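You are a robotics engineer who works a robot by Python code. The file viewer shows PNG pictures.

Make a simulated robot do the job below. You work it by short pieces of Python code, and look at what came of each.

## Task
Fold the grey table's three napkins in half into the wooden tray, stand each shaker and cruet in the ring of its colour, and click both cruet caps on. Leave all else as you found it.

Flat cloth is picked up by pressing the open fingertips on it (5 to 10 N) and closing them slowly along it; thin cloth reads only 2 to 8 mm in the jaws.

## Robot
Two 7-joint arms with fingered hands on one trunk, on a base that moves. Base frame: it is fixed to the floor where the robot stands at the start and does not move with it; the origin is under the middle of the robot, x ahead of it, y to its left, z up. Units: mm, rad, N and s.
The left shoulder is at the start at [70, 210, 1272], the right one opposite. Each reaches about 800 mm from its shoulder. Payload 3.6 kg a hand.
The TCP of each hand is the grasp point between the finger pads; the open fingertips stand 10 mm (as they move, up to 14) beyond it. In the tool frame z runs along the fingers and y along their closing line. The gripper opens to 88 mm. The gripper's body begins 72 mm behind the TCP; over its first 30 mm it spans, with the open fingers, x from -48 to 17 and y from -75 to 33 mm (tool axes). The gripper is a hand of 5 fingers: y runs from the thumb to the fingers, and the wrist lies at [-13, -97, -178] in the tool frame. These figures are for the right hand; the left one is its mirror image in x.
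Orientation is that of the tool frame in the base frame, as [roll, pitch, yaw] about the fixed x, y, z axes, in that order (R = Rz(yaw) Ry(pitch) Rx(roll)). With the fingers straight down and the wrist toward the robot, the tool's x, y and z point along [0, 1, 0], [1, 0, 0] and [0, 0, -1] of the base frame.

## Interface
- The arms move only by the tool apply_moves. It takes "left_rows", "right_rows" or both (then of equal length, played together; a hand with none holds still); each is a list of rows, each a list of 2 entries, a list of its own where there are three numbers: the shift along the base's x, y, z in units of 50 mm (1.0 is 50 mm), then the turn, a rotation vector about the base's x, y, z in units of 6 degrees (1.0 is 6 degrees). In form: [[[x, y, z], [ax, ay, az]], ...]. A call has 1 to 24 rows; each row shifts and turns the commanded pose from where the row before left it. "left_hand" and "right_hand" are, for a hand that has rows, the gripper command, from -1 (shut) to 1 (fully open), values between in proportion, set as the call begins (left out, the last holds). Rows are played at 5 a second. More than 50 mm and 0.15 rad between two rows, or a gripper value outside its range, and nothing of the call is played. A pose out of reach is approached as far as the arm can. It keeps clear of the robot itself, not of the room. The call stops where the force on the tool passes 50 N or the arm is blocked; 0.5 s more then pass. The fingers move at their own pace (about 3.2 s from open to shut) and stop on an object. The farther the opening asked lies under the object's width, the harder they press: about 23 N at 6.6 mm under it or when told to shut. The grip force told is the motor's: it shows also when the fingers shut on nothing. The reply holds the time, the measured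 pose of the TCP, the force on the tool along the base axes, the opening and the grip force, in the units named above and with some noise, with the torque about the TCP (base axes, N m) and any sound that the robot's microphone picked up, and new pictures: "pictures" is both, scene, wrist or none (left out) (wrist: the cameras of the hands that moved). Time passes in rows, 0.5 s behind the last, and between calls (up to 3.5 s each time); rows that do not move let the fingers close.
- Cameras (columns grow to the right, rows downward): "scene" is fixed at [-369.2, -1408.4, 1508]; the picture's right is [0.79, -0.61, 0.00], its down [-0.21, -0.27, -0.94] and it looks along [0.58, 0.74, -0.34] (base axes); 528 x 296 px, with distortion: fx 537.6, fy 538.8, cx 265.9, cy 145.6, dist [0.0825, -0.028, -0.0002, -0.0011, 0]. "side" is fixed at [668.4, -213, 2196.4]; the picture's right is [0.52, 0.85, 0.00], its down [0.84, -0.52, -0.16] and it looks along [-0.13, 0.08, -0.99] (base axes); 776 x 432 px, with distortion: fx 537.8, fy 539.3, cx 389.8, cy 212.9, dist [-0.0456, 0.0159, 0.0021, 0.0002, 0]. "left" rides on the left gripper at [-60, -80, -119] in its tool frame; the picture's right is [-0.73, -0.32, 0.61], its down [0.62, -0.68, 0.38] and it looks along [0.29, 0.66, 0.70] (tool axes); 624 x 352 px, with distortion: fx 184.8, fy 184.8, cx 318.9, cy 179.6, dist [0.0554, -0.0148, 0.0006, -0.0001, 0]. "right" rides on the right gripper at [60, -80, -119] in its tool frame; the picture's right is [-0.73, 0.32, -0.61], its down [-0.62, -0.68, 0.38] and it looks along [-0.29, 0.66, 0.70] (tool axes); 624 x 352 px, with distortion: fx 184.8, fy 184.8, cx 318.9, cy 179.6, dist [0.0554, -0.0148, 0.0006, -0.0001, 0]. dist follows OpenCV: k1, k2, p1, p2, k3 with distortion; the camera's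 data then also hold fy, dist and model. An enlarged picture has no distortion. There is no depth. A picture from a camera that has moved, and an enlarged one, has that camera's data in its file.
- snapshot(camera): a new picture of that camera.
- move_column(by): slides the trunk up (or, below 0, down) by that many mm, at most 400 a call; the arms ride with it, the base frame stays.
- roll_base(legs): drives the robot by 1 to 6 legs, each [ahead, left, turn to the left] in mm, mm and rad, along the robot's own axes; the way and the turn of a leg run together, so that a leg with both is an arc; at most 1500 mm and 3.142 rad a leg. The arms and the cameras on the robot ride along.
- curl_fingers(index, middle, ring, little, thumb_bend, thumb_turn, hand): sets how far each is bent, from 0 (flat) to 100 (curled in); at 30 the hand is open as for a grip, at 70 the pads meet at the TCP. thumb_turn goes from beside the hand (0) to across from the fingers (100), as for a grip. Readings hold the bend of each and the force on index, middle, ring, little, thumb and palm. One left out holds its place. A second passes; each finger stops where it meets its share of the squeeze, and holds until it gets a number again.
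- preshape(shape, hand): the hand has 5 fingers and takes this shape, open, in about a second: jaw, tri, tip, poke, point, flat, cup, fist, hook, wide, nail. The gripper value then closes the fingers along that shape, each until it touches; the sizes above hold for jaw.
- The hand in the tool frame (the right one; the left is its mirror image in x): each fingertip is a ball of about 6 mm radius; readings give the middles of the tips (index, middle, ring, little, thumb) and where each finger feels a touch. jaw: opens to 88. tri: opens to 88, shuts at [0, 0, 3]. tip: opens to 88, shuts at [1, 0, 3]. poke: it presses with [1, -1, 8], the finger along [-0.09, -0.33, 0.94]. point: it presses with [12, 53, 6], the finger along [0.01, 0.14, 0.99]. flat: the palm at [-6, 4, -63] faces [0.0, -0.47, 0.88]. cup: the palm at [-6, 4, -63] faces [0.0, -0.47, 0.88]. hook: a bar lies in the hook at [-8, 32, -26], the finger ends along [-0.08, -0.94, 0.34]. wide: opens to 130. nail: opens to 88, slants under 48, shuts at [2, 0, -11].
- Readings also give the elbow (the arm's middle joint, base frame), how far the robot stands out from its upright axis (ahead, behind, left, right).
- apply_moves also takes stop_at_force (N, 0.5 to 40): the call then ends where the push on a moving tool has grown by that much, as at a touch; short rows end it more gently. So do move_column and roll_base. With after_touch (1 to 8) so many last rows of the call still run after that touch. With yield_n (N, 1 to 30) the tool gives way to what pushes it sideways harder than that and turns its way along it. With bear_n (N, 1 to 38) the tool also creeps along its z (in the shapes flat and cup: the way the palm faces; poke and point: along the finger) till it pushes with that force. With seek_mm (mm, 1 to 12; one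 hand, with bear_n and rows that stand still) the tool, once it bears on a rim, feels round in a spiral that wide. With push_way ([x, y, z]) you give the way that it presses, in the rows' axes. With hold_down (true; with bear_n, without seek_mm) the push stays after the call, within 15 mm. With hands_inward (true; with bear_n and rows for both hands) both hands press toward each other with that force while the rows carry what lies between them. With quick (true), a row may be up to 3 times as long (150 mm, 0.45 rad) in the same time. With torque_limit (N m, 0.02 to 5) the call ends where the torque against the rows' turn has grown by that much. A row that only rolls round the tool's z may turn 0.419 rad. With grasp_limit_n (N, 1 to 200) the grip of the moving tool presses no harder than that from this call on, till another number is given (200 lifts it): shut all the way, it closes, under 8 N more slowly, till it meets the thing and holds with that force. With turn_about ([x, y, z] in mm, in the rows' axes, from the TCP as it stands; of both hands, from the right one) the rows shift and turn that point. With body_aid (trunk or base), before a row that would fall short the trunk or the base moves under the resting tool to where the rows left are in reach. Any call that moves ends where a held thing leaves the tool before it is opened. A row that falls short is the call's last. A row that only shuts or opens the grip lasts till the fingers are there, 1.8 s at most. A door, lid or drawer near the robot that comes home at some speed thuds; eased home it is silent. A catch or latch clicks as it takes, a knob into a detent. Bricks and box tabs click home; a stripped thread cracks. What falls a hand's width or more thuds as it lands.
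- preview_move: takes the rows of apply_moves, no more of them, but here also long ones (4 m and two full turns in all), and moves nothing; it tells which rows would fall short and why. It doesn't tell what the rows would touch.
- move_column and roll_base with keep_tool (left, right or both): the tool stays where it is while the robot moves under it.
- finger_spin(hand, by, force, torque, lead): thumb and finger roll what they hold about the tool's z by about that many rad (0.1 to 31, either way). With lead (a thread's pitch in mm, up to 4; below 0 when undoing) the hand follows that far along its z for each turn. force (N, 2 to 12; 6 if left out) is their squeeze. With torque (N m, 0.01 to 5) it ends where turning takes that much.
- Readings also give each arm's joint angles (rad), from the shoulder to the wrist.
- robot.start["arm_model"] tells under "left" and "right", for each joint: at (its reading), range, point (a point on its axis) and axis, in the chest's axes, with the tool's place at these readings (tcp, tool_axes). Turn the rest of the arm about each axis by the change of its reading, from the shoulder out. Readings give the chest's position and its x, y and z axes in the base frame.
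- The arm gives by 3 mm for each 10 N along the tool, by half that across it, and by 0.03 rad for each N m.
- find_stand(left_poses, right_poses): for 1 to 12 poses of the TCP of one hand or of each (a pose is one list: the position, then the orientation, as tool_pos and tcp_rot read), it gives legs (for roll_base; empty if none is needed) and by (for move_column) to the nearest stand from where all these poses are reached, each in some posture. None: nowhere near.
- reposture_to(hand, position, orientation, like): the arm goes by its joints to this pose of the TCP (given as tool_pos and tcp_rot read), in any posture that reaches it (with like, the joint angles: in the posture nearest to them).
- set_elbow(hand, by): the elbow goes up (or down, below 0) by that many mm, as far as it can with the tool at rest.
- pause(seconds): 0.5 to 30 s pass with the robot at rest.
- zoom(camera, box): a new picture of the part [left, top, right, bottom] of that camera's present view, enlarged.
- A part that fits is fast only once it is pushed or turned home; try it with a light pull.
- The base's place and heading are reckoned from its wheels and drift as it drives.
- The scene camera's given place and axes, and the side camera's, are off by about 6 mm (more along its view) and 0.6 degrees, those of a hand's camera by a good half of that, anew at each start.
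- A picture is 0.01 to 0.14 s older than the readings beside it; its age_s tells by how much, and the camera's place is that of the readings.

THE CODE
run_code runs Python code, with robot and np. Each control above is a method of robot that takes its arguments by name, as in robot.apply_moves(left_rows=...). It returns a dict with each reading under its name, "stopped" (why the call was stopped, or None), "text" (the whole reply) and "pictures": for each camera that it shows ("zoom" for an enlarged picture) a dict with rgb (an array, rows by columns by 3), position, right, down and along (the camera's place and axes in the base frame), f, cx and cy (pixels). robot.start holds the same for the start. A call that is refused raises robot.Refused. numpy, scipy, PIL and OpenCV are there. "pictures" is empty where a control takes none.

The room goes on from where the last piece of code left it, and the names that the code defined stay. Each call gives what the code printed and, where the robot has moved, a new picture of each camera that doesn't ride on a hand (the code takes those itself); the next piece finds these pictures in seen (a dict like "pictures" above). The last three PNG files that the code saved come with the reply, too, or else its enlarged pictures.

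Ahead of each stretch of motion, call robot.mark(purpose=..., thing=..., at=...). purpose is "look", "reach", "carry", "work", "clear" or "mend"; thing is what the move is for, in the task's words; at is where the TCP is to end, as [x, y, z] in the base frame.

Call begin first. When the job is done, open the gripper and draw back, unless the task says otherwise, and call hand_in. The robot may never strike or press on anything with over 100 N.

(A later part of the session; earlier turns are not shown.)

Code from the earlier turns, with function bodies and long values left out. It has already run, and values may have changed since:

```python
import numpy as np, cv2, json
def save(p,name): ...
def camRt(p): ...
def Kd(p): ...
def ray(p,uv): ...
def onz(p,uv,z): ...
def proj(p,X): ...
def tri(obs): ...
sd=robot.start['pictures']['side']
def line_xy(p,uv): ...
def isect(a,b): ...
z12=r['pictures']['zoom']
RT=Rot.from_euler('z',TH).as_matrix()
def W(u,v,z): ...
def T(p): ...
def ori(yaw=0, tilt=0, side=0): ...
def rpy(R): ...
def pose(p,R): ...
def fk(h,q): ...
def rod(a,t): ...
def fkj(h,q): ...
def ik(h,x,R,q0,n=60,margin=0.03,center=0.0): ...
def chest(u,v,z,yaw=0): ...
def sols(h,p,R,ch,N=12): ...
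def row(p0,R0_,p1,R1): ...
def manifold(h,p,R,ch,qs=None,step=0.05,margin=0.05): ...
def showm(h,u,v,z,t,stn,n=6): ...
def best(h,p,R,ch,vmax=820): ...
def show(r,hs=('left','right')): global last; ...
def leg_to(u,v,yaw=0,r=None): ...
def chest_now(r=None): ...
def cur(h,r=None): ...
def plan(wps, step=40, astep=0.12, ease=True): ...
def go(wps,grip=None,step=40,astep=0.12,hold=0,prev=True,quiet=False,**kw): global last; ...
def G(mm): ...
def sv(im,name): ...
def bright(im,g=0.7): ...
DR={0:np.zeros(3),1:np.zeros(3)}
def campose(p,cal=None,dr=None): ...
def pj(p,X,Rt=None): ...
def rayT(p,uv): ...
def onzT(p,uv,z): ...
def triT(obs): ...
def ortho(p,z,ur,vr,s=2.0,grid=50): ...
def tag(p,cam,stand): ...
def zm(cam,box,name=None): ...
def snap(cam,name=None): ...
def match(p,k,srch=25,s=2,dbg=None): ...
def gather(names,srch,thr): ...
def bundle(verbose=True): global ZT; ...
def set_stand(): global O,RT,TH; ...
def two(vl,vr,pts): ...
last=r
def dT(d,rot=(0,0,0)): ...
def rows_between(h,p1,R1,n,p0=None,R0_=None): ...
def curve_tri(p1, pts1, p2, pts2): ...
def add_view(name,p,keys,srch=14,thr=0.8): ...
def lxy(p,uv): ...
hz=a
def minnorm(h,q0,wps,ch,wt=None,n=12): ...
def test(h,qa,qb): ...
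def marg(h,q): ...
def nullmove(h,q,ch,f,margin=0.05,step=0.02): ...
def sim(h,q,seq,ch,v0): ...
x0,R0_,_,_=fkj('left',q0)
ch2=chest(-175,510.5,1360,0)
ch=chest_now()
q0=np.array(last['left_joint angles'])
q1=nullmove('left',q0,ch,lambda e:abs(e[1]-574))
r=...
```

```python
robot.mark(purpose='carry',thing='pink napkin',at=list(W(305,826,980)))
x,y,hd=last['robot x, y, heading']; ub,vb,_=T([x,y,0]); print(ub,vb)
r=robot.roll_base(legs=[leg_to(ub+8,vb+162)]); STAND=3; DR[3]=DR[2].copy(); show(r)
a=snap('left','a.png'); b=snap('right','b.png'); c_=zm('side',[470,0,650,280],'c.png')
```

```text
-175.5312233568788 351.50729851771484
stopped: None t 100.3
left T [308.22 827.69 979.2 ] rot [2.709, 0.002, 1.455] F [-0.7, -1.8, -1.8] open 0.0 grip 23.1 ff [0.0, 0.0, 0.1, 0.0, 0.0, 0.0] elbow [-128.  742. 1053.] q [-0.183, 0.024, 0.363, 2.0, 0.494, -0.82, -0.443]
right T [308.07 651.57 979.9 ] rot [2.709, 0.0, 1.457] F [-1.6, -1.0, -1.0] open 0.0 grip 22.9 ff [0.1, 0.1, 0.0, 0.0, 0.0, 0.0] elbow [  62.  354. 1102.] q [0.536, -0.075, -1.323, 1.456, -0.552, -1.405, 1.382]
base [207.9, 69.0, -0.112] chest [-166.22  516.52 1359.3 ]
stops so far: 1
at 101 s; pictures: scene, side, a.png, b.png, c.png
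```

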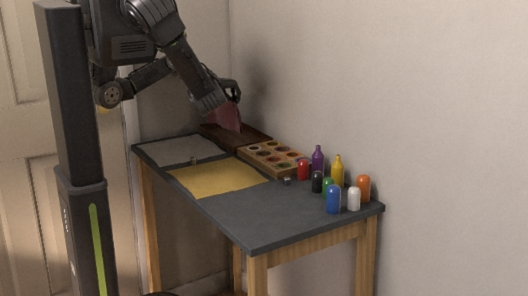

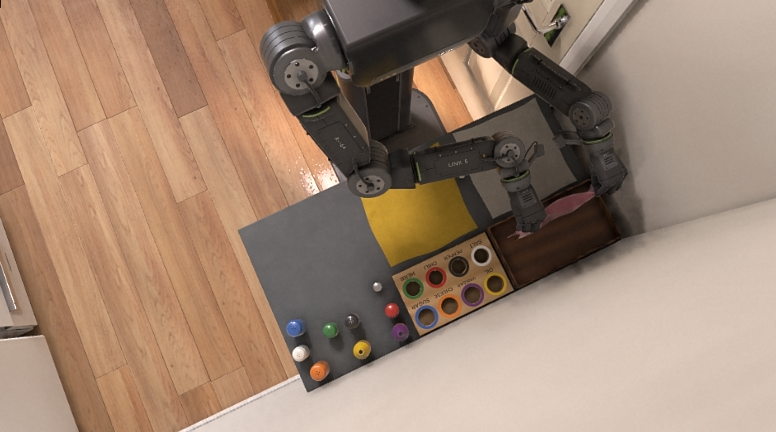

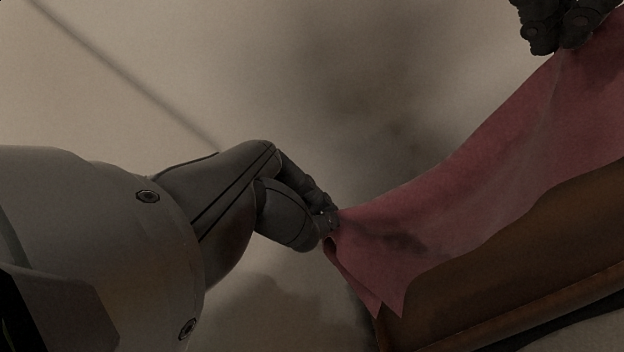

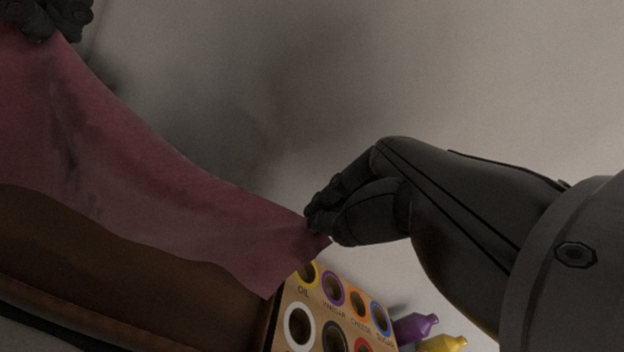

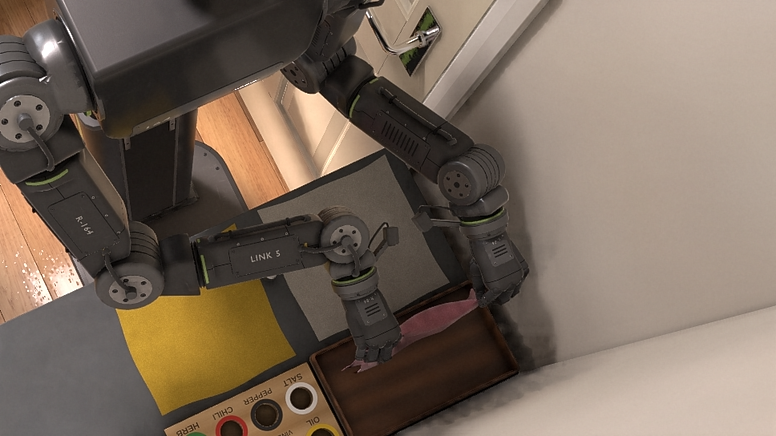

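```python
b1=zm('right',[265,250,420,352],'b.png')
add_view('r5',b1,['r_yellow','r_purple','r_orange','r_blue','r_white','r_black'],thr=0.75)
bundle(False); set_stand(); print(DR, T(last['left_tool_pos']),T(last['right_tool_pos']),T(last['left_elbow']))
print('corner',isect(lxy(a,(130,83)),lxy(sd,(776,198))),isect(lxy(a,(130,83)),lxy(b,(92,55))),isect(lxy(a,(130,83)),lxy(z12,(142,30))), lxy(a,(60,27)),lxy(a,(200,135)))
a2=zm('left',[300,200,450,330],'a.png'); c_=zm('scene',[190,70,290,150]); sv(cv2.resize(bright(c_['rgb']),None,fx=1.8,fy=1.8,interpolation=cv2.INTER_CUBIC),'c.png')
```

```text
r5  r_purple:0.88(2.0,1.5) r_orange:0.91(2.4,1.6) r_blue:0.92(2.5,1.1) r_white:0.82(2.2,1.6)
{0: array([0., 0., 0.]), 1: array([-0.1 ,  0.23, -0.95]), 2: array([-1.6 ,  3.09,  4.49]), 3: array([-3.79,  1.53,  4.15])} [306.18 826.02 979.2 ] [306.  649.9 979.9] [-130.08  740.13 1053.  ]
corner [440.53 921.11] [458.03 931.65] [442.03 922.02] (array([179.44, 763.95]), array([0.86, 0.51])) (array([179.44, 763.95]), array([0.86, 0.51]))
at 101 s; pictures: b.png, a.png, c.png
```

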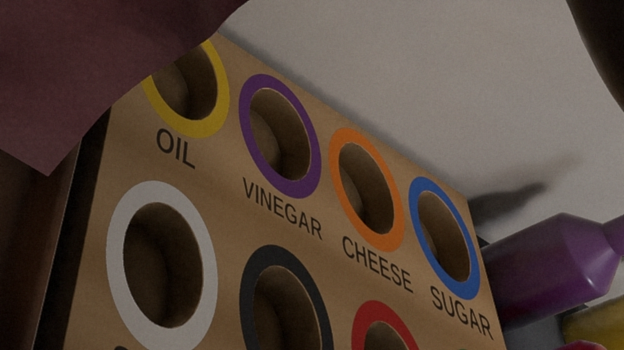

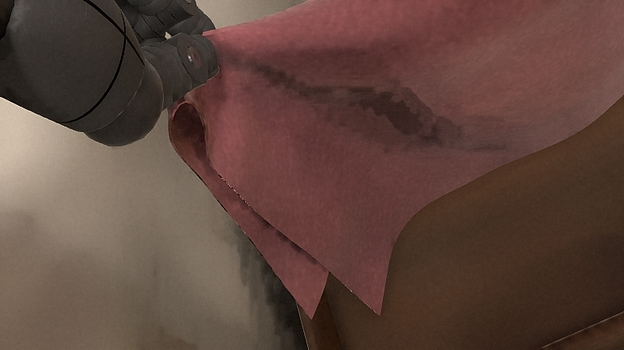

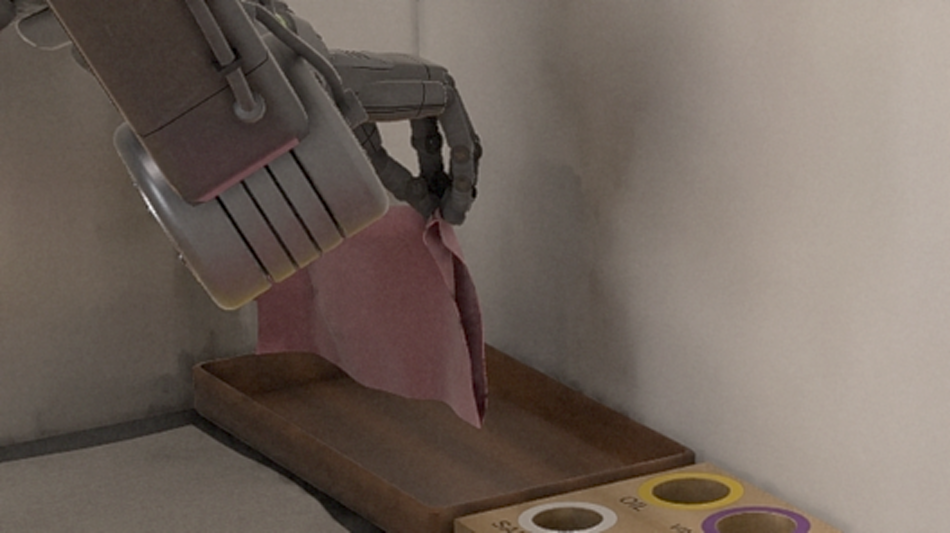

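```python
robot.mark(purpose='carry',thing='pink napkin',at=list(W(408,827,950)))
r=go({'left':[(W(375,827,975),ori(0,30)),(W(408,827,952),ori(0,33))],'right':[(W(372,649,970),ori(0,30)),(W(402,649,942),ori(0,33))]},step=[25,12])
a=snap('left'); b=snap('right'); sv(np.vstack([bright(a['rgb'],.55),bright(b['rgb'],.55)]),'a.png'); c_=zm('scene',[200,80,300,155]); sv(cv2.resize(bright(c_['rgb']),None,fx=1.8,fy=1.8,interpolation=cv2.INTER_CUBIC),'c.png'); s_=zm('side',[480,170,650,300]); sv(ortho(s_,810,(240,470),(540,920),3,grid=20),'b.png')
```

```text
stopped: None t 103.1
left T [407.68 825.94 952.4 ] rot [2.567, -0.002, 1.455] F [-0.8, -2.0, -2.0] open 0.0 grip 23.2 ff [0.0, 0.0, 0.1, 0.0, 0.0, 0.0] elbow [ -63.  800. 1064.] q [0.031, 0.25, 0.099, 1.564, 0.478, -0.41, -0.251]
right T [401.63 647.42 942.  ] rot [2.567, -0.003, 1.456] F [-2.3, -1.5, -1.4] open 0.0 grip 23.1 ff [0.1, 0.0, 0.0, 0.1, 0.0, 0.1] elbow [ 103.  387. 1144.] q [0.75, -0.183, -1.499, 0.92, -0.539, -1.127, 1.745]
base [207.9, 69.0, -0.112] chest [-167.66  513.61 1359.5 ]
left joints allow a turn about the tool's z of: [0.524, -0.349] | right joints allow a turn about the tool's z of: [0.0, -1.745] | stops so far: 1
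at 103 s; pictures: scene, side, a.png, c.png, b.png
```

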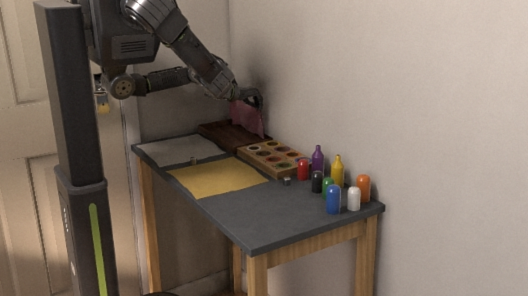

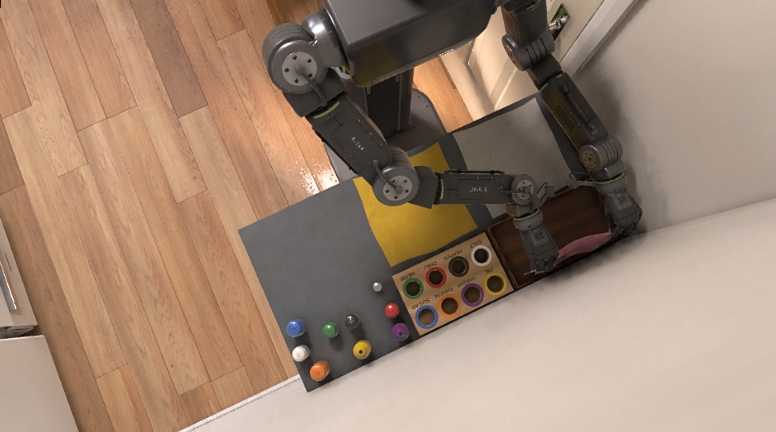

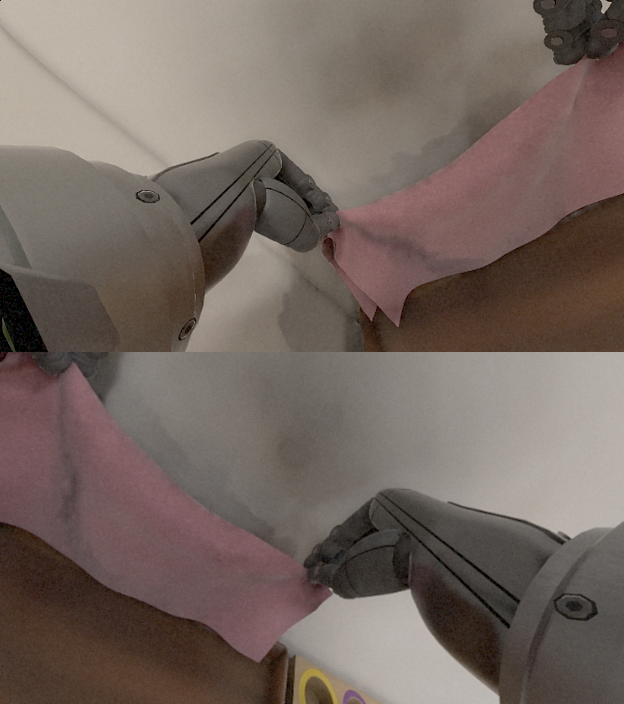

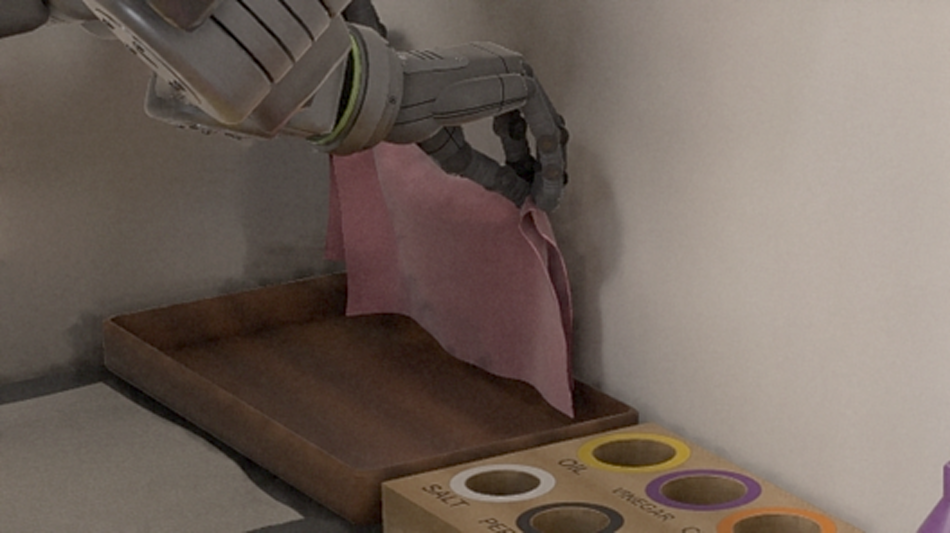

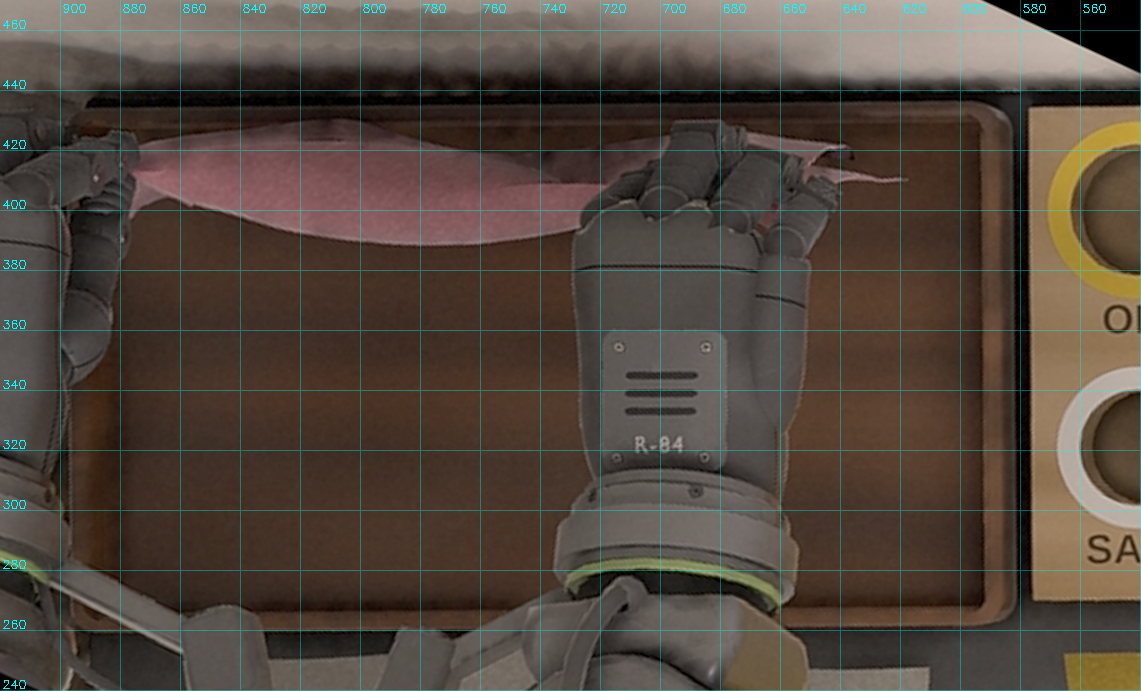

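```python
ch=chest_now(); qa=[-0.183, 0.024, 0.363, 2.0, 0.494, -0.82, -0.443]; q0=np.array(last['left_joint angles'])
x,R,_,_=fkj('left',q0); o=minnorm('left',qa,[(ch[1]@x+ch[0],ch[1]@R)],ch); print(o)
data=[('left',qa,q0),('left',[-0.202,-0.028,-0.848,1.95,-0.935,-1.107,0.883],[-0.133,0.162,-0.794,2.042,-0.763,-1.105,0.902]),
('left',[-0.218,-0.017,-0.812,2.03,-0.723,-1.265,0.737],[-0.133,-0.023,-0.782,1.848,-0.557,-1.299,0.777]),
('left',[-0.138,0.073,-0.845,1.983,-0.852,-1.119,0.925],[-0.162,0.485,-0.618,2.173,-0.536,-0.991,0.96]),
('left',[-0.162,0.485,-0.618,2.173,-0.536,-0.991,0.96],[-0.211,0.857,-0.347,2.065,-0.215,-0.677,1.072]),
('left',[-0.264,0.059,0.234,2.061,0.365,-0.75,-0.264],[-0.227,0.162,0.271,2.0,0.452,-0.754,-0.257]),
('right',[-0.473,0.304,-0.182,2.262,-0.255,-0.759,0.492],[-0.154,0.188,-0.693,2.068,-0.712,-1.028,0.846]),
('right',[-0.154,0.188,-0.693,2.068,-0.712,-1.028,0.846],[0.236,-0.07,-1.031,1.602,-0.785,-1.239,1.124]),
('right',[-0.719,0.623,0.749,2.513,0.894,-1.33,0.15],[-0.41,0.4,-0.176,2.154,0.045,-1.054,0.412]),
('right',[-0.564,0.365,-0.096,2.325,-0.079,-0.845,0.422],[-0.648,0.187,-0.08,1.841,-0.265,-0.291,0.44]),
('left',[-0.185,0.005,-0.892,1.988,-0.822,-1.243,0.857],[-0.257,0.051,-0.916,1.543,-1.08,-0.942,1.347])]
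for h,qa_,qb in data: test(h,qa_,qb)
q1=nullmove('left',q0,ch,lambda e:abs(e[1]-742)); print(q1)
x0,R0_,_,_=fkj('left',q0)
for a_ in (0.5,1):
    x,R,pts,_=fkj('left',q0+(q1-q0)*a_); print((RT.T@ch[1]@(x-x0)).round(1),T(ch[1]@pts[3]+ch[0]))
hz2=zm('side',[470,0,610,90],'a.png')
```

```text
[(array([ 0.06,  0.09,  0.26,  1.56,  0.61, -0.5 , -0.58]), array([ -54.12,  761.11, 1056.54]), np.float64(4.665133263131414e-09))]
left [ 0.03 -0.16  0.16  0.    0.13 -0.09 -0.33]
left [-0.05 -0.05  0.05  0.   -0.01  0.05 -0.06]
left [-0.04 -0.04  0.04  0.   -0.03  0.03 -0.05]
left [-0.02 -0.03  0.03  0.    0.    0.02 -0.03]
left [ 0.    0.01 -0.01 -0.   -0.01 -0.    0.01]
left [ 0.   -0.01  0.01  0.    0.   -0.   -0.01]
right [-0.19 -0.3   0.24 -0.    0.02  0.24 -0.36]
right [-0.18 -0.14  0.21 -0.   -0.15  0.18 -0.17]
right [-0.02 -0.11  0.07 -0.    0.01 -0.01 -0.14]
right [ 0.    0.01 -0.    0.   -0.01 -0.    0.02]
left [ 0.01  0.01 -0.01 -0.    0.01 -0.01  0.01]
[ 0.08  0.03  0.34  1.56  0.65 -0.54 -0.7 ]
[1.9 2.2 2. ] [ -55.12  773.21 1058.06]
[-0.  -0.1 -0. ] [ -48.24  742.24 1055.87]
at 103 s; pictures: a.png
```

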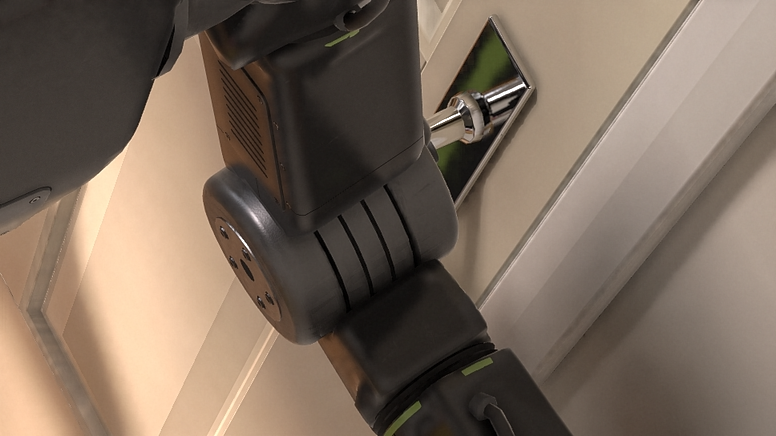

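```python
q1=nullmove('left',q0,ch,lambda e:abs(e[1]-748)); print(q1)
try:
    r=robot.reposture_to(hand='left',position=[float(a) for a in W(408,826,951)],orientation=[float(a) for a in rpy(ori(0,33))],like=[float(a) for a in q1]); show(r)
except robot.Refused as e: print('refused',e)
a2=zm('left',[300,200,450,340]); b2=zm('right',[200,200,350,330]); sv(np.vstack([bright(a2['rgb'],.55),bright(b2['rgb'],.55)]),'a.png'); c_=zm('scene',[200,80,300,155]); sv(cv2.resize(bright(c_['rgb']),None,fx=1.8,fy=1.8,interpolation=cv2.INTER_CUBIC),'c.png')
```

```text
[ 0.07  0.05  0.31  1.56  0.63 -0.53 -0.66]
stopped: None t 104.4
left T [408.05 826.28 950.7 ] rot [2.567, 0.0, 1.454] F [-0.9, -1.9, -2.4] open 0.0 grip 22.9 ff [0.0, 0.0, 0.0, 0.1, 0.0, 0.0] elbow [ -53.  754. 1057.] q [0.066, 0.079, 0.279, 1.557, 0.628, -0.503, -0.613]
right T [401.5  647.71 942.1 ] rot [2.567, -0.003, 1.456] F [-2.4, -1.8, -1.4] open 0.0 grip 23.2 ff [0.1, 0.0, 0.0, 0.0, 0.0, 0.0] elbow [ 103.  387. 1144.] q [0.75, -0.185, -1.499, 0.92, -0.539, -1.127, 1.745]
base [207.9, 69.0, -0.112] chest [-167.67  513.71 1359.4 ]
stops so far: 1
at 105 s; pictures: scene, side, a.png, c.png
```

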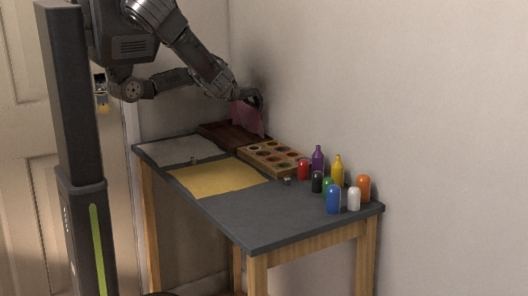

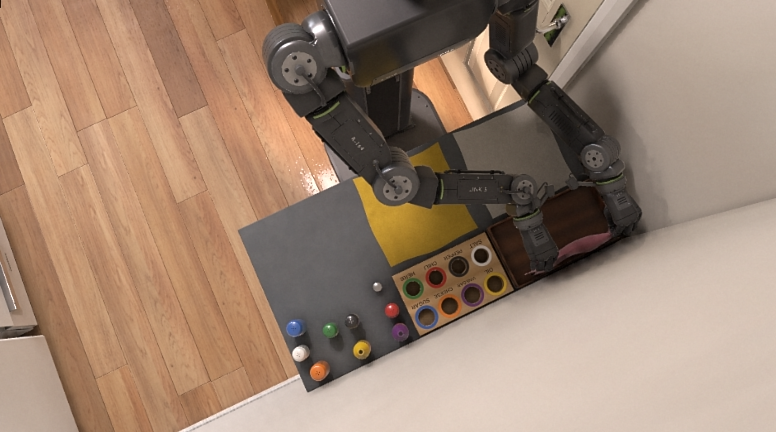

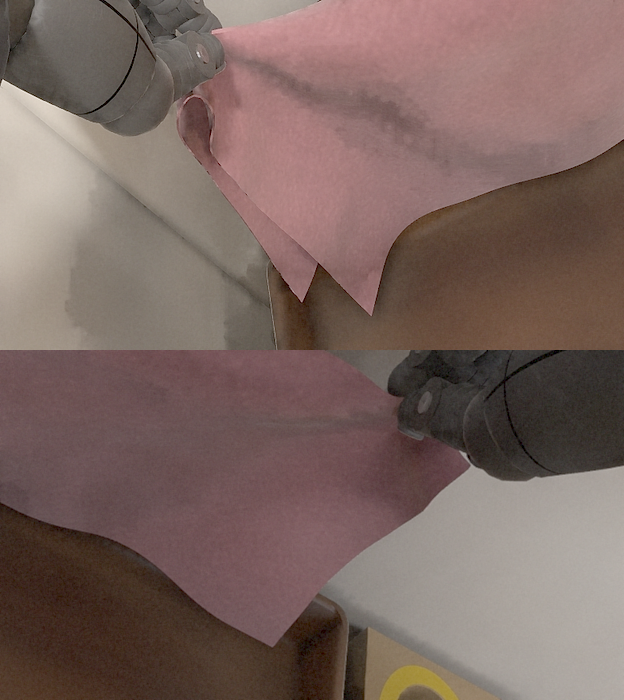

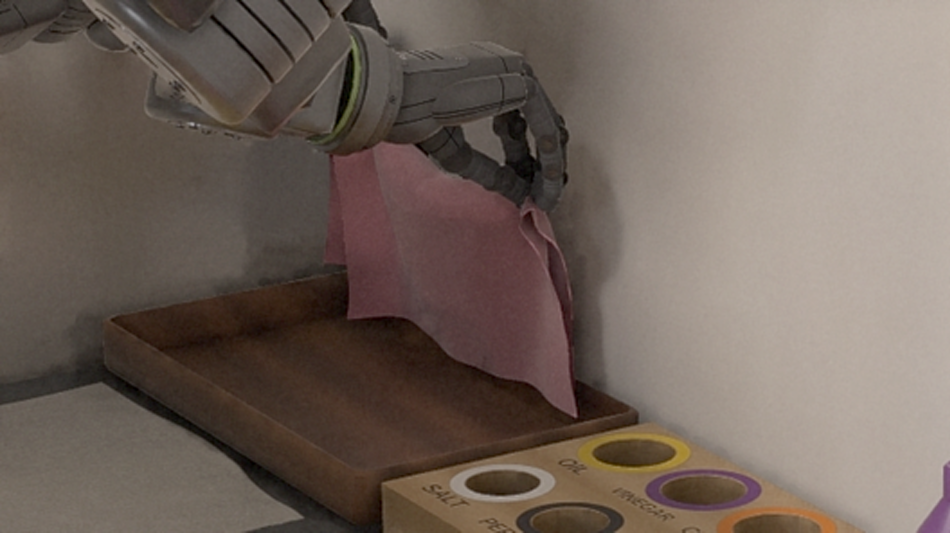

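```python
print('near L',triT([(c_,(347/1.8,318/1.8)),(a2,(371,316))])); print('far L',triT([(c_,(324/1.8,263/1.8)),(a2,(302,303))])); print('R',triT([(c_,(577/1.8,417/1.8)),(b2,(275,297))]))
r=go({'left':[(W(414,828,946),ori(0,35))],'right':[(W(410,644.5,930),ori(0,33))]},step=6)
a2=zm('left',[300,200,450,340]); b2=zm('right',[200,200,350,330]); sv(np.vstack([bright(a2['rgb'],.55),bright(b2['rgb'],.55)]),'a.png'); c_=zm('scene',[200,80,300,155]); sv(cv2.resize(bright(c_['rgb']),None,fx=1.8,fy=1.8,interpolation=cv2.INTER_CUBIC),'c.png')
```

```text
near L (array([400.58, 852.48, 814.43]), array([1.08, 1.08]))
far L (array([392.94, 863.16, 846.35]), array([0.68, 0.68]))
R (array([410.03, 611.74, 823.89]), array([0.49, 0.49]))
stopped: None t 106.1
left T [413.81 827.77 946.1 ] rot [2.532, 0.003, 1.455] F [-1.1, -2.3, -2.2] open 0.0 grip 22.9 ff [0.0, 0.0, 0.1, 0.0, 0.1, 0.1] elbow [ -57.  783. 1060.] q [0.054, 0.182, 0.168, 1.508, 0.642, -0.379, -0.496]
right T [410.19 643.99 930.6 ] rot [2.567, -0.003, 1.454] F [-1.9, -1.4, -1.7] open 0.0 grip 22.9 ff [0.0, 0.1, 0.1, 0.0, 0.1, 0.1] elbow [ 102.  394. 1146.] q [0.754, -0.209, -1.504, 0.827, -0.555, -1.073, 1.789]
base [207.9, 69.0, -0.112] chest [-167.54  513.52 1359.1 ]
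left joints allow a turn about the tool's z of: [0.349, -0.349] | right joints allow a turn about the tool's z of: [0.0, -1.745] | stops so far: 1
at 106 s; pictures: scene, side, a.png, c.png
```

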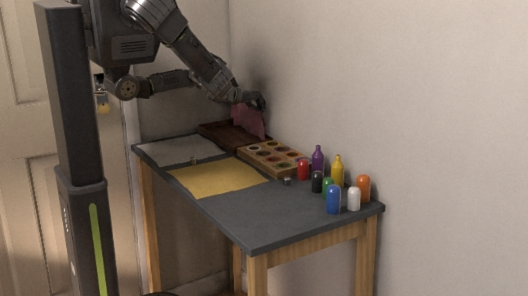

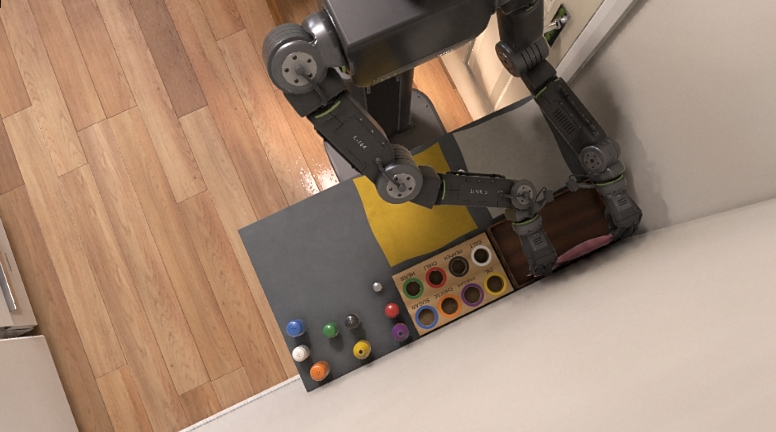

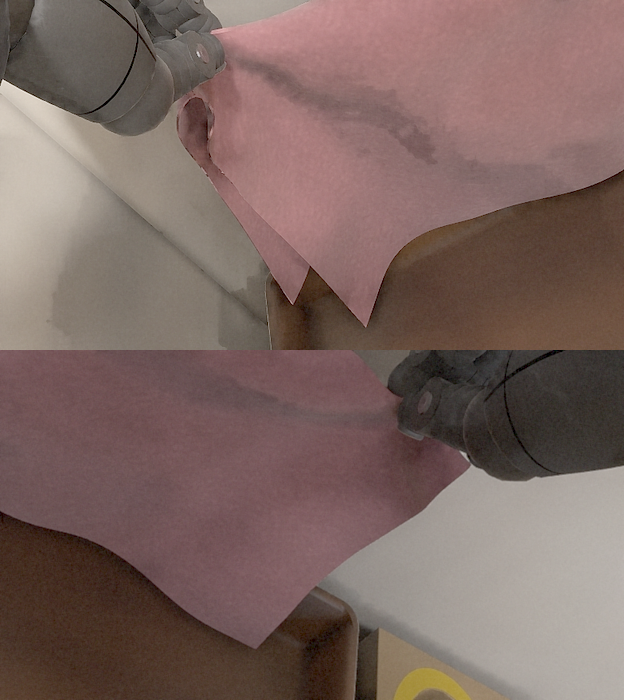

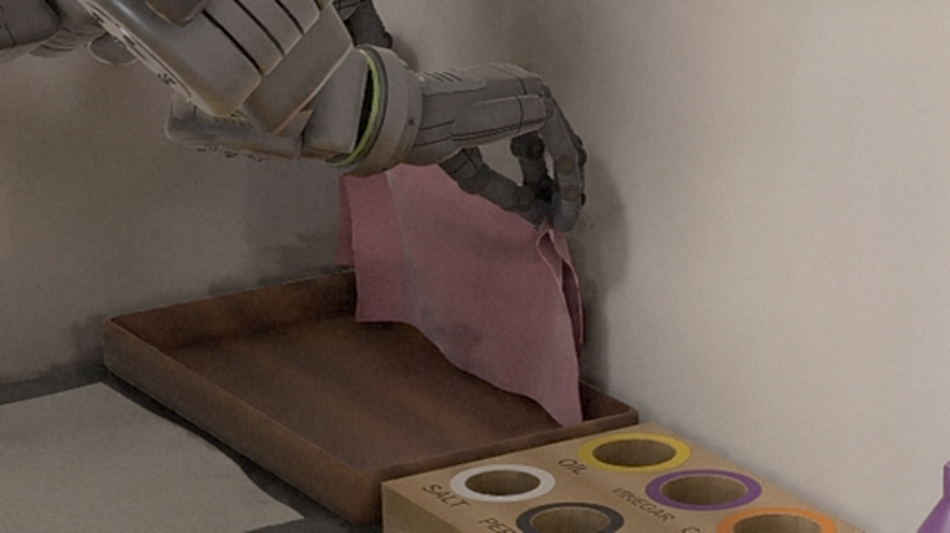

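```python
h1=zm('scene',[75,70,155,120]); sv(cv2.resize(bright(h1['rgb']),None,fx=1.8,fy=1.8,interpolation=cv2.INTER_CUBIC),'c.png')
for z in (1000,1030,1060,1090): print(z,onzT(hz,(432,172),z),pj(h1,onzT(hz,(432,172),z))*1.8,pj(h1,onzT(hz,(585,98),z))*1.8)
h2=zm('side',[470,0,610,90],'a.png')
```

```text
1000 [-100.66  869.43 1000.  ] [[339.53 299.29]] [[266.67 249.66]]
1030 [ -90.03  854.67 1030.  ] [[373.66 216.32]] [[300.91 170.04]]
1060 [ -79.41  839.92 1060.  ] [[408.42 131.85]] [[335.8  88.9]]
1090 [ -68.78  825.16 1090.  ] [[443.81  45.84]] [[371.38   6.17]]
at 106 s; pictures: c.png, a.png
```

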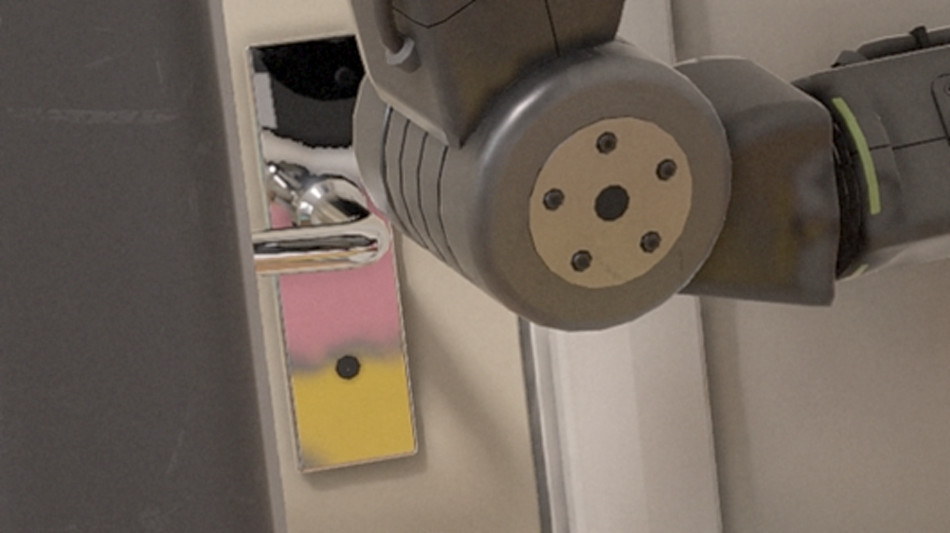

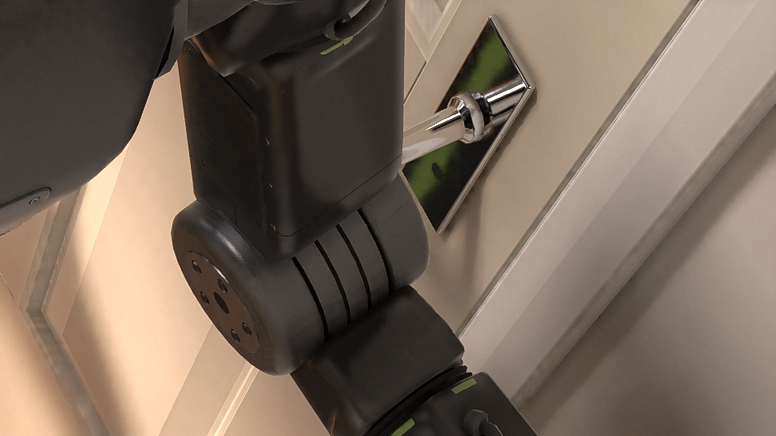

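```python
r=robot.move_column(by=40,keep_tool='both'); show(r)
if not r['stopped']:
    r=go({'left':[(W(402,828,938),ori(0,33)),(W(355,828,900),ori(0,27))],'right':[(W(405,645,921),ori(0,32)),(W(362,645,886),ori(0,26))]},step=[8,14])
a2=snap('left'); b2=snap('right'); sv(np.vstack([bright(a2['rgb'],.55),bright(b2['rgb'],.55)]),'a.png'); c_=zm('scene',[195,90,295,160]); sv(cv2.resize(bright(c_['rgb']),None,fx=1.8,fy=1.8,interpolation=cv2.INTER_CUBIC),'c.png'); s_=zm('side',[480,170,650,300]); sv(ortho(s_,810,(240,470),(540,920),3,grid=20),'b.png')
```

```text
stopped: None t 107.2
left T [413.62 827.74 945.6 ] rot [2.532, 0.004, 1.456] F [-0.8, -1.7, -1.9] open 0.0 grip 22.4 ff [0.0, 0.0, 0.1, 0.0, 0.0, 0.0] elbow [ -55.  789. 1075.] q [0.056, 0.206, 0.131, 1.456, 0.672, -0.319, -0.499]
right T [410.12 644.59 930.1 ] rot [2.562, 0.003, 1.455] F [-2.0, -1.4, -1.7] open 0.0 grip 22.7 ff [0.0, 0.0, 0.1, 0.0, 0.0, 0.0] elbow [  96.  406. 1160.] q [0.744, -0.251, -1.524, 0.721, -0.586, -1.033, 1.847]
base [207.9, 69.0, -0.112] chest [-167.9   513.98 1372.5 ]
right hand out of reach, approached as far as the arm can: row 1 | stops so far: 1
stopped: None t 109.5
left T [355.5  827.88 900.9 ] rot [2.67, -0.006, 1.454] F [-0.4, -1.9, -1.5] open 0.0 grip 22.8 ff [0.0, 0.0, 0.0, 0.0, 0.0, 0.0] elbow [ -97.  790. 1073.] q [-0.08, 0.211, 0.138, 1.524, 0.576, -0.38, -0.401]
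right T [362.29 644.62 886.4 ] rot [2.688, -0.003, 1.45] F [-1.4, -1.7, -1.2] open 0.0 grip 22.8 ff [0.0, 0.0, 0.0, 0.1, 0.1, 0.0] elbow [  83.  401. 1147.] q [0.684, -0.232, -1.587, 0.77, -0.478, -1.065, 1.84]
base [207.9, 69.0, -0.112] chest [-168.06  513.66 1373.4 ]
left joints allow a turn about the tool's z of: [0.349, -0.349] | right joints allow a turn about the tool's z of: [0.0, -1.745] | stops so far: 1
at 110 s; pictures: scene, side, a.png, c.png, b.png
```

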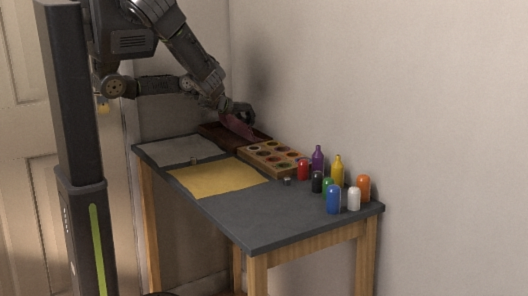

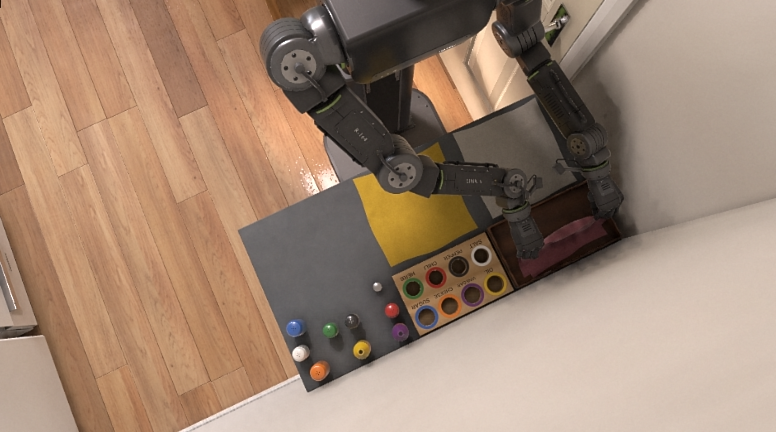

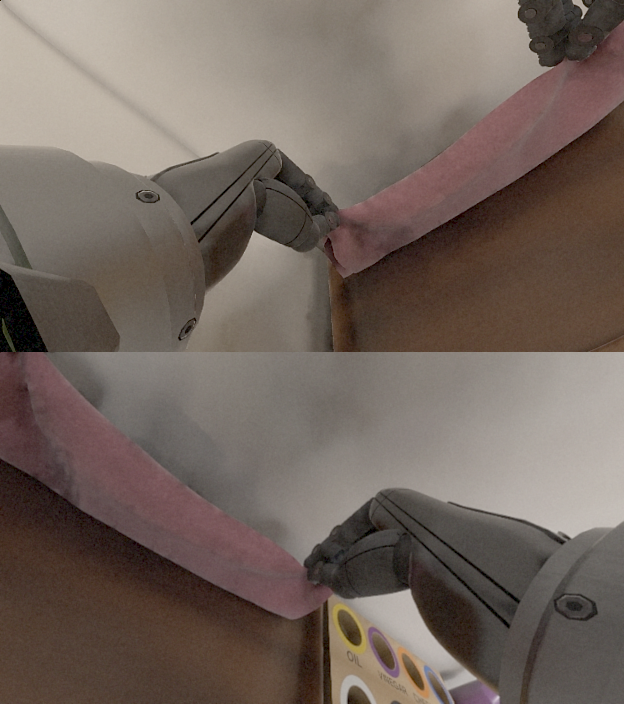

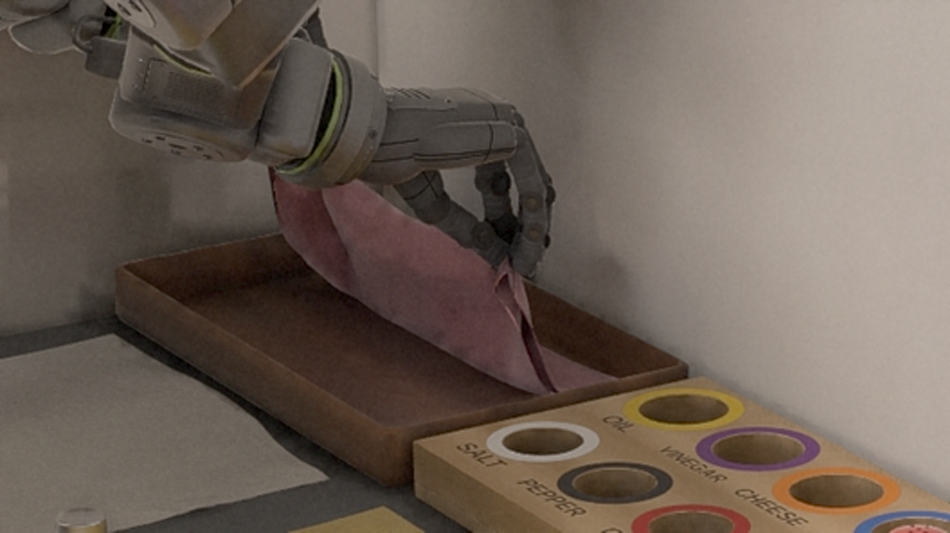

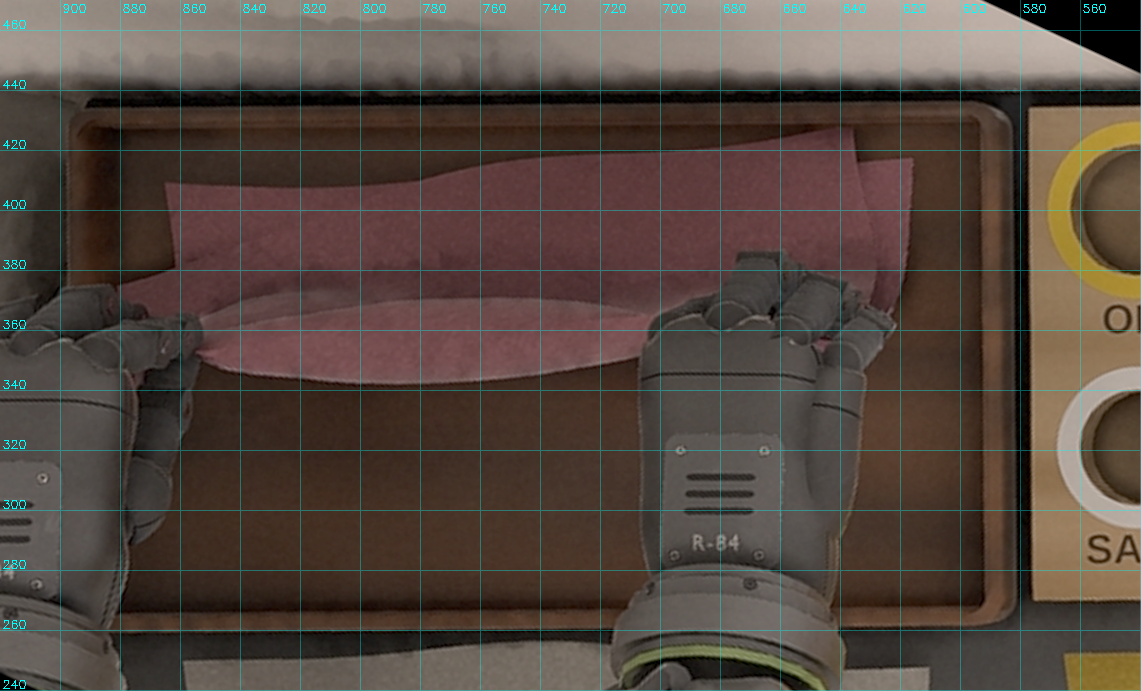

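```python
r=go({'left':[(W(297,827,843),ori(0,15))],'right':[(W(311,645,835),ori(0,17))]},step=14)
a2=snap('left'); b2=snap('right'); sv(np.vstack([bright(a2['rgb'],.55),bright(b2['rgb'],.55)]),'a.png'); c_=zm('scene',[195,90,295,160]); sv(cv2.resize(bright(c_['rgb']),None,fx=1.8,fy=1.8,interpolation=cv2.INTER_CUBIC),'c.png'); s_=zm('side',[480,170,650,300]); sv(ortho(s_,810,(240,470),(540,920),3,grid=20),'b.png')
```

```text
PREVIEW: right hand would fall short: row 5, 6, 7 (row 5: the arm would meet the robot's body; short by 11.0 mm and 0.017 rad; the last pose is in reach with the trunk moved by -50.0 mm; with body_aid the robot looks for a place from which the rows are in reach)
left fingertips at the last pose, as now bent (base frame): [[709.0, 324.0, 840.0], [706.0, 338.0, 841.0], [710.0, 352.0, 841.0], [711.0, 364.0, 853.0], [701.0, 327.0, 841.0]]
right fingertips at the last pose, as now bent (base frame): [[705.0, 152.0, 833.0], [704.0, 138.0, 832.0], [697.0, 123.0, 834.0], [695.0, 110.0, 845.0], [699.0, 145.0, 832.0]]
at 110 s; pictures: scene, side, a.png, c.png, b.png
```

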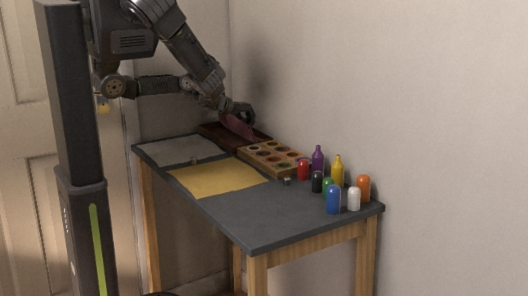

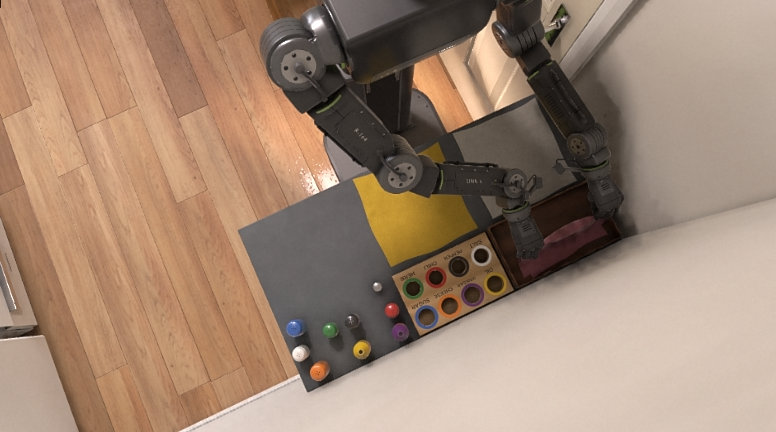

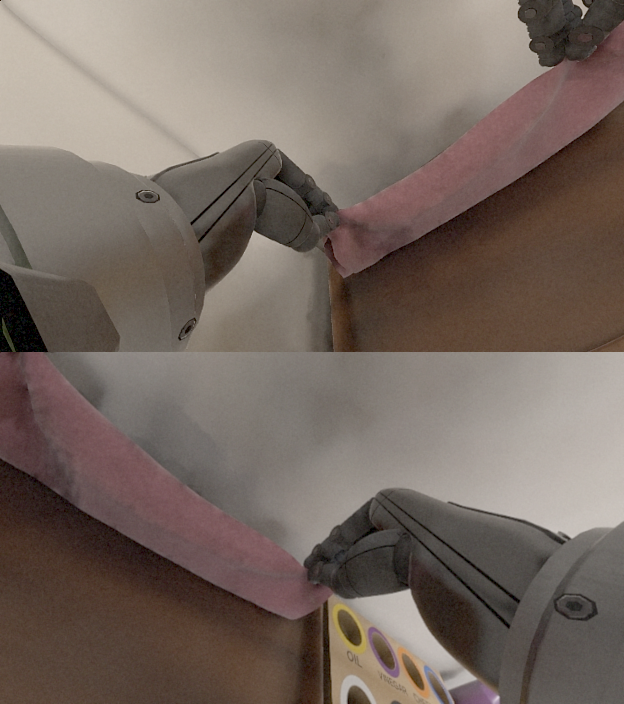

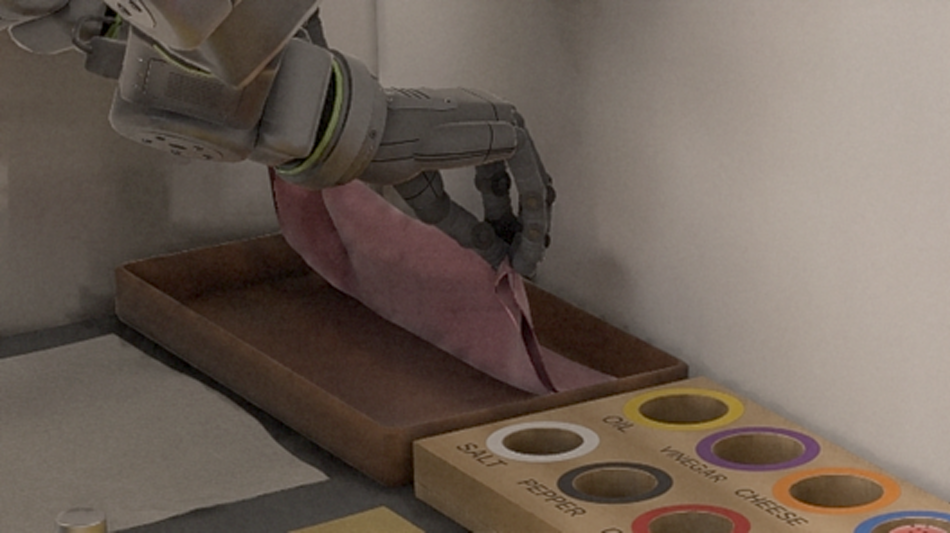

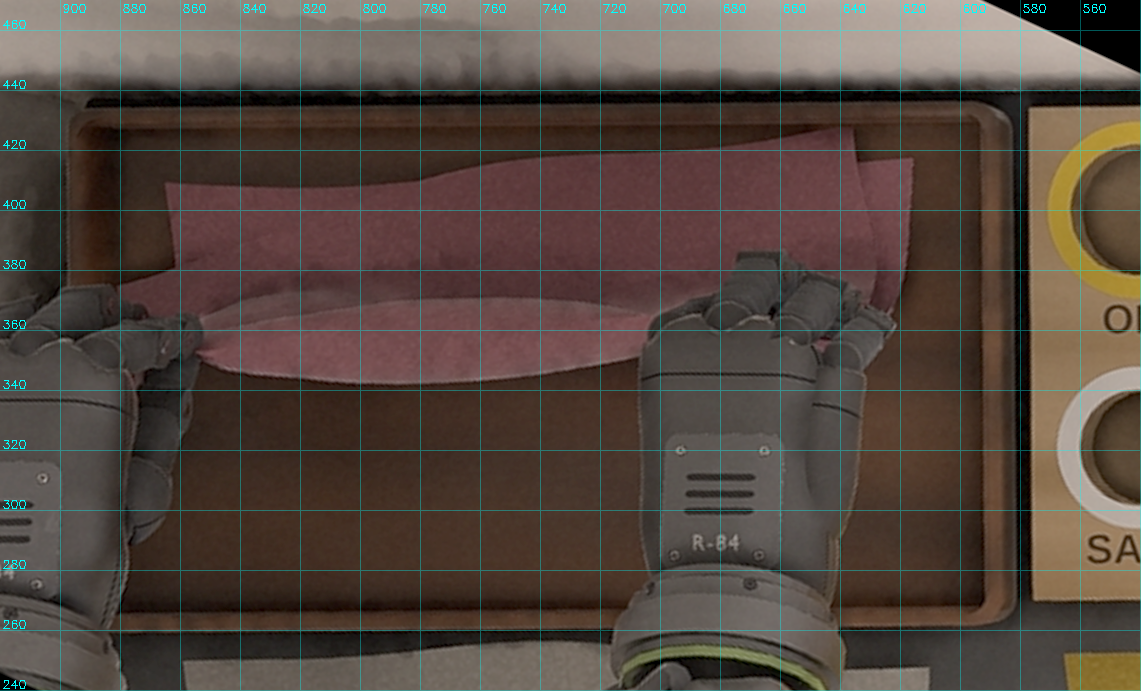

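```python
r=go({'left':[(W(297,827,843),ori(0,15))],'right':[(W(311,645,835),ori(18,17))]},step=14)
if r:
    a2=snap('left'); b2=snap('right'); sv(np.vstack([bright(a2['rgb'],.55),bright(b2['rgb'],.55)]),'a.png'); c_=zm('scene',[195,90,295,160]); sv(cv2.resize(bright(c_['rgb']),None,fx=1.8,fy=1.8,interpolation=cv2.INTER_CUBIC),'c.png'); s_=zm('side',[480,170,650,300]); sv(ortho(s_,810,(240,470),(540,920),3,grid=20),'b.png')
```

```text
stopped: None t 111.4
left T [296.67 826.41 843.3 ] rot [2.876, 0.003, 1.455] F [-0.5, -1.4, -0.7] open 0.0 grip 23.0 ff [0.2, 0.0, 0.1, 0.0, 0.0, 0.1] elbow [-122.  790. 1074.] q [-0.164, 0.209, 0.136, 1.511, 0.489, -0.487, -0.318]
right T [310.2  644.95 835.5 ] rot [2.845, 0.003, 1.77] F [-0.8, -1.4, -0.6] open 0.0 grip 22.4 ff [0.0, 0.0, 0.1, 0.1, 0.1, 0.1] elbow [  78.  356. 1128.] q [0.632, -0.08, -1.616, 0.934, -0.403, -0.806, 1.641]
base [207.9, 69.0, -0.112] chest [-168.43  513.32 1373.4 ]
left joints allow a turn about the tool's z of: [4.538, -0.349] | right joints allow a turn about the tool's z of: [0.175, -1.571] | stops so far: 1
at 111 s; pictures: scene, side, a.png, c.png, b.png
```

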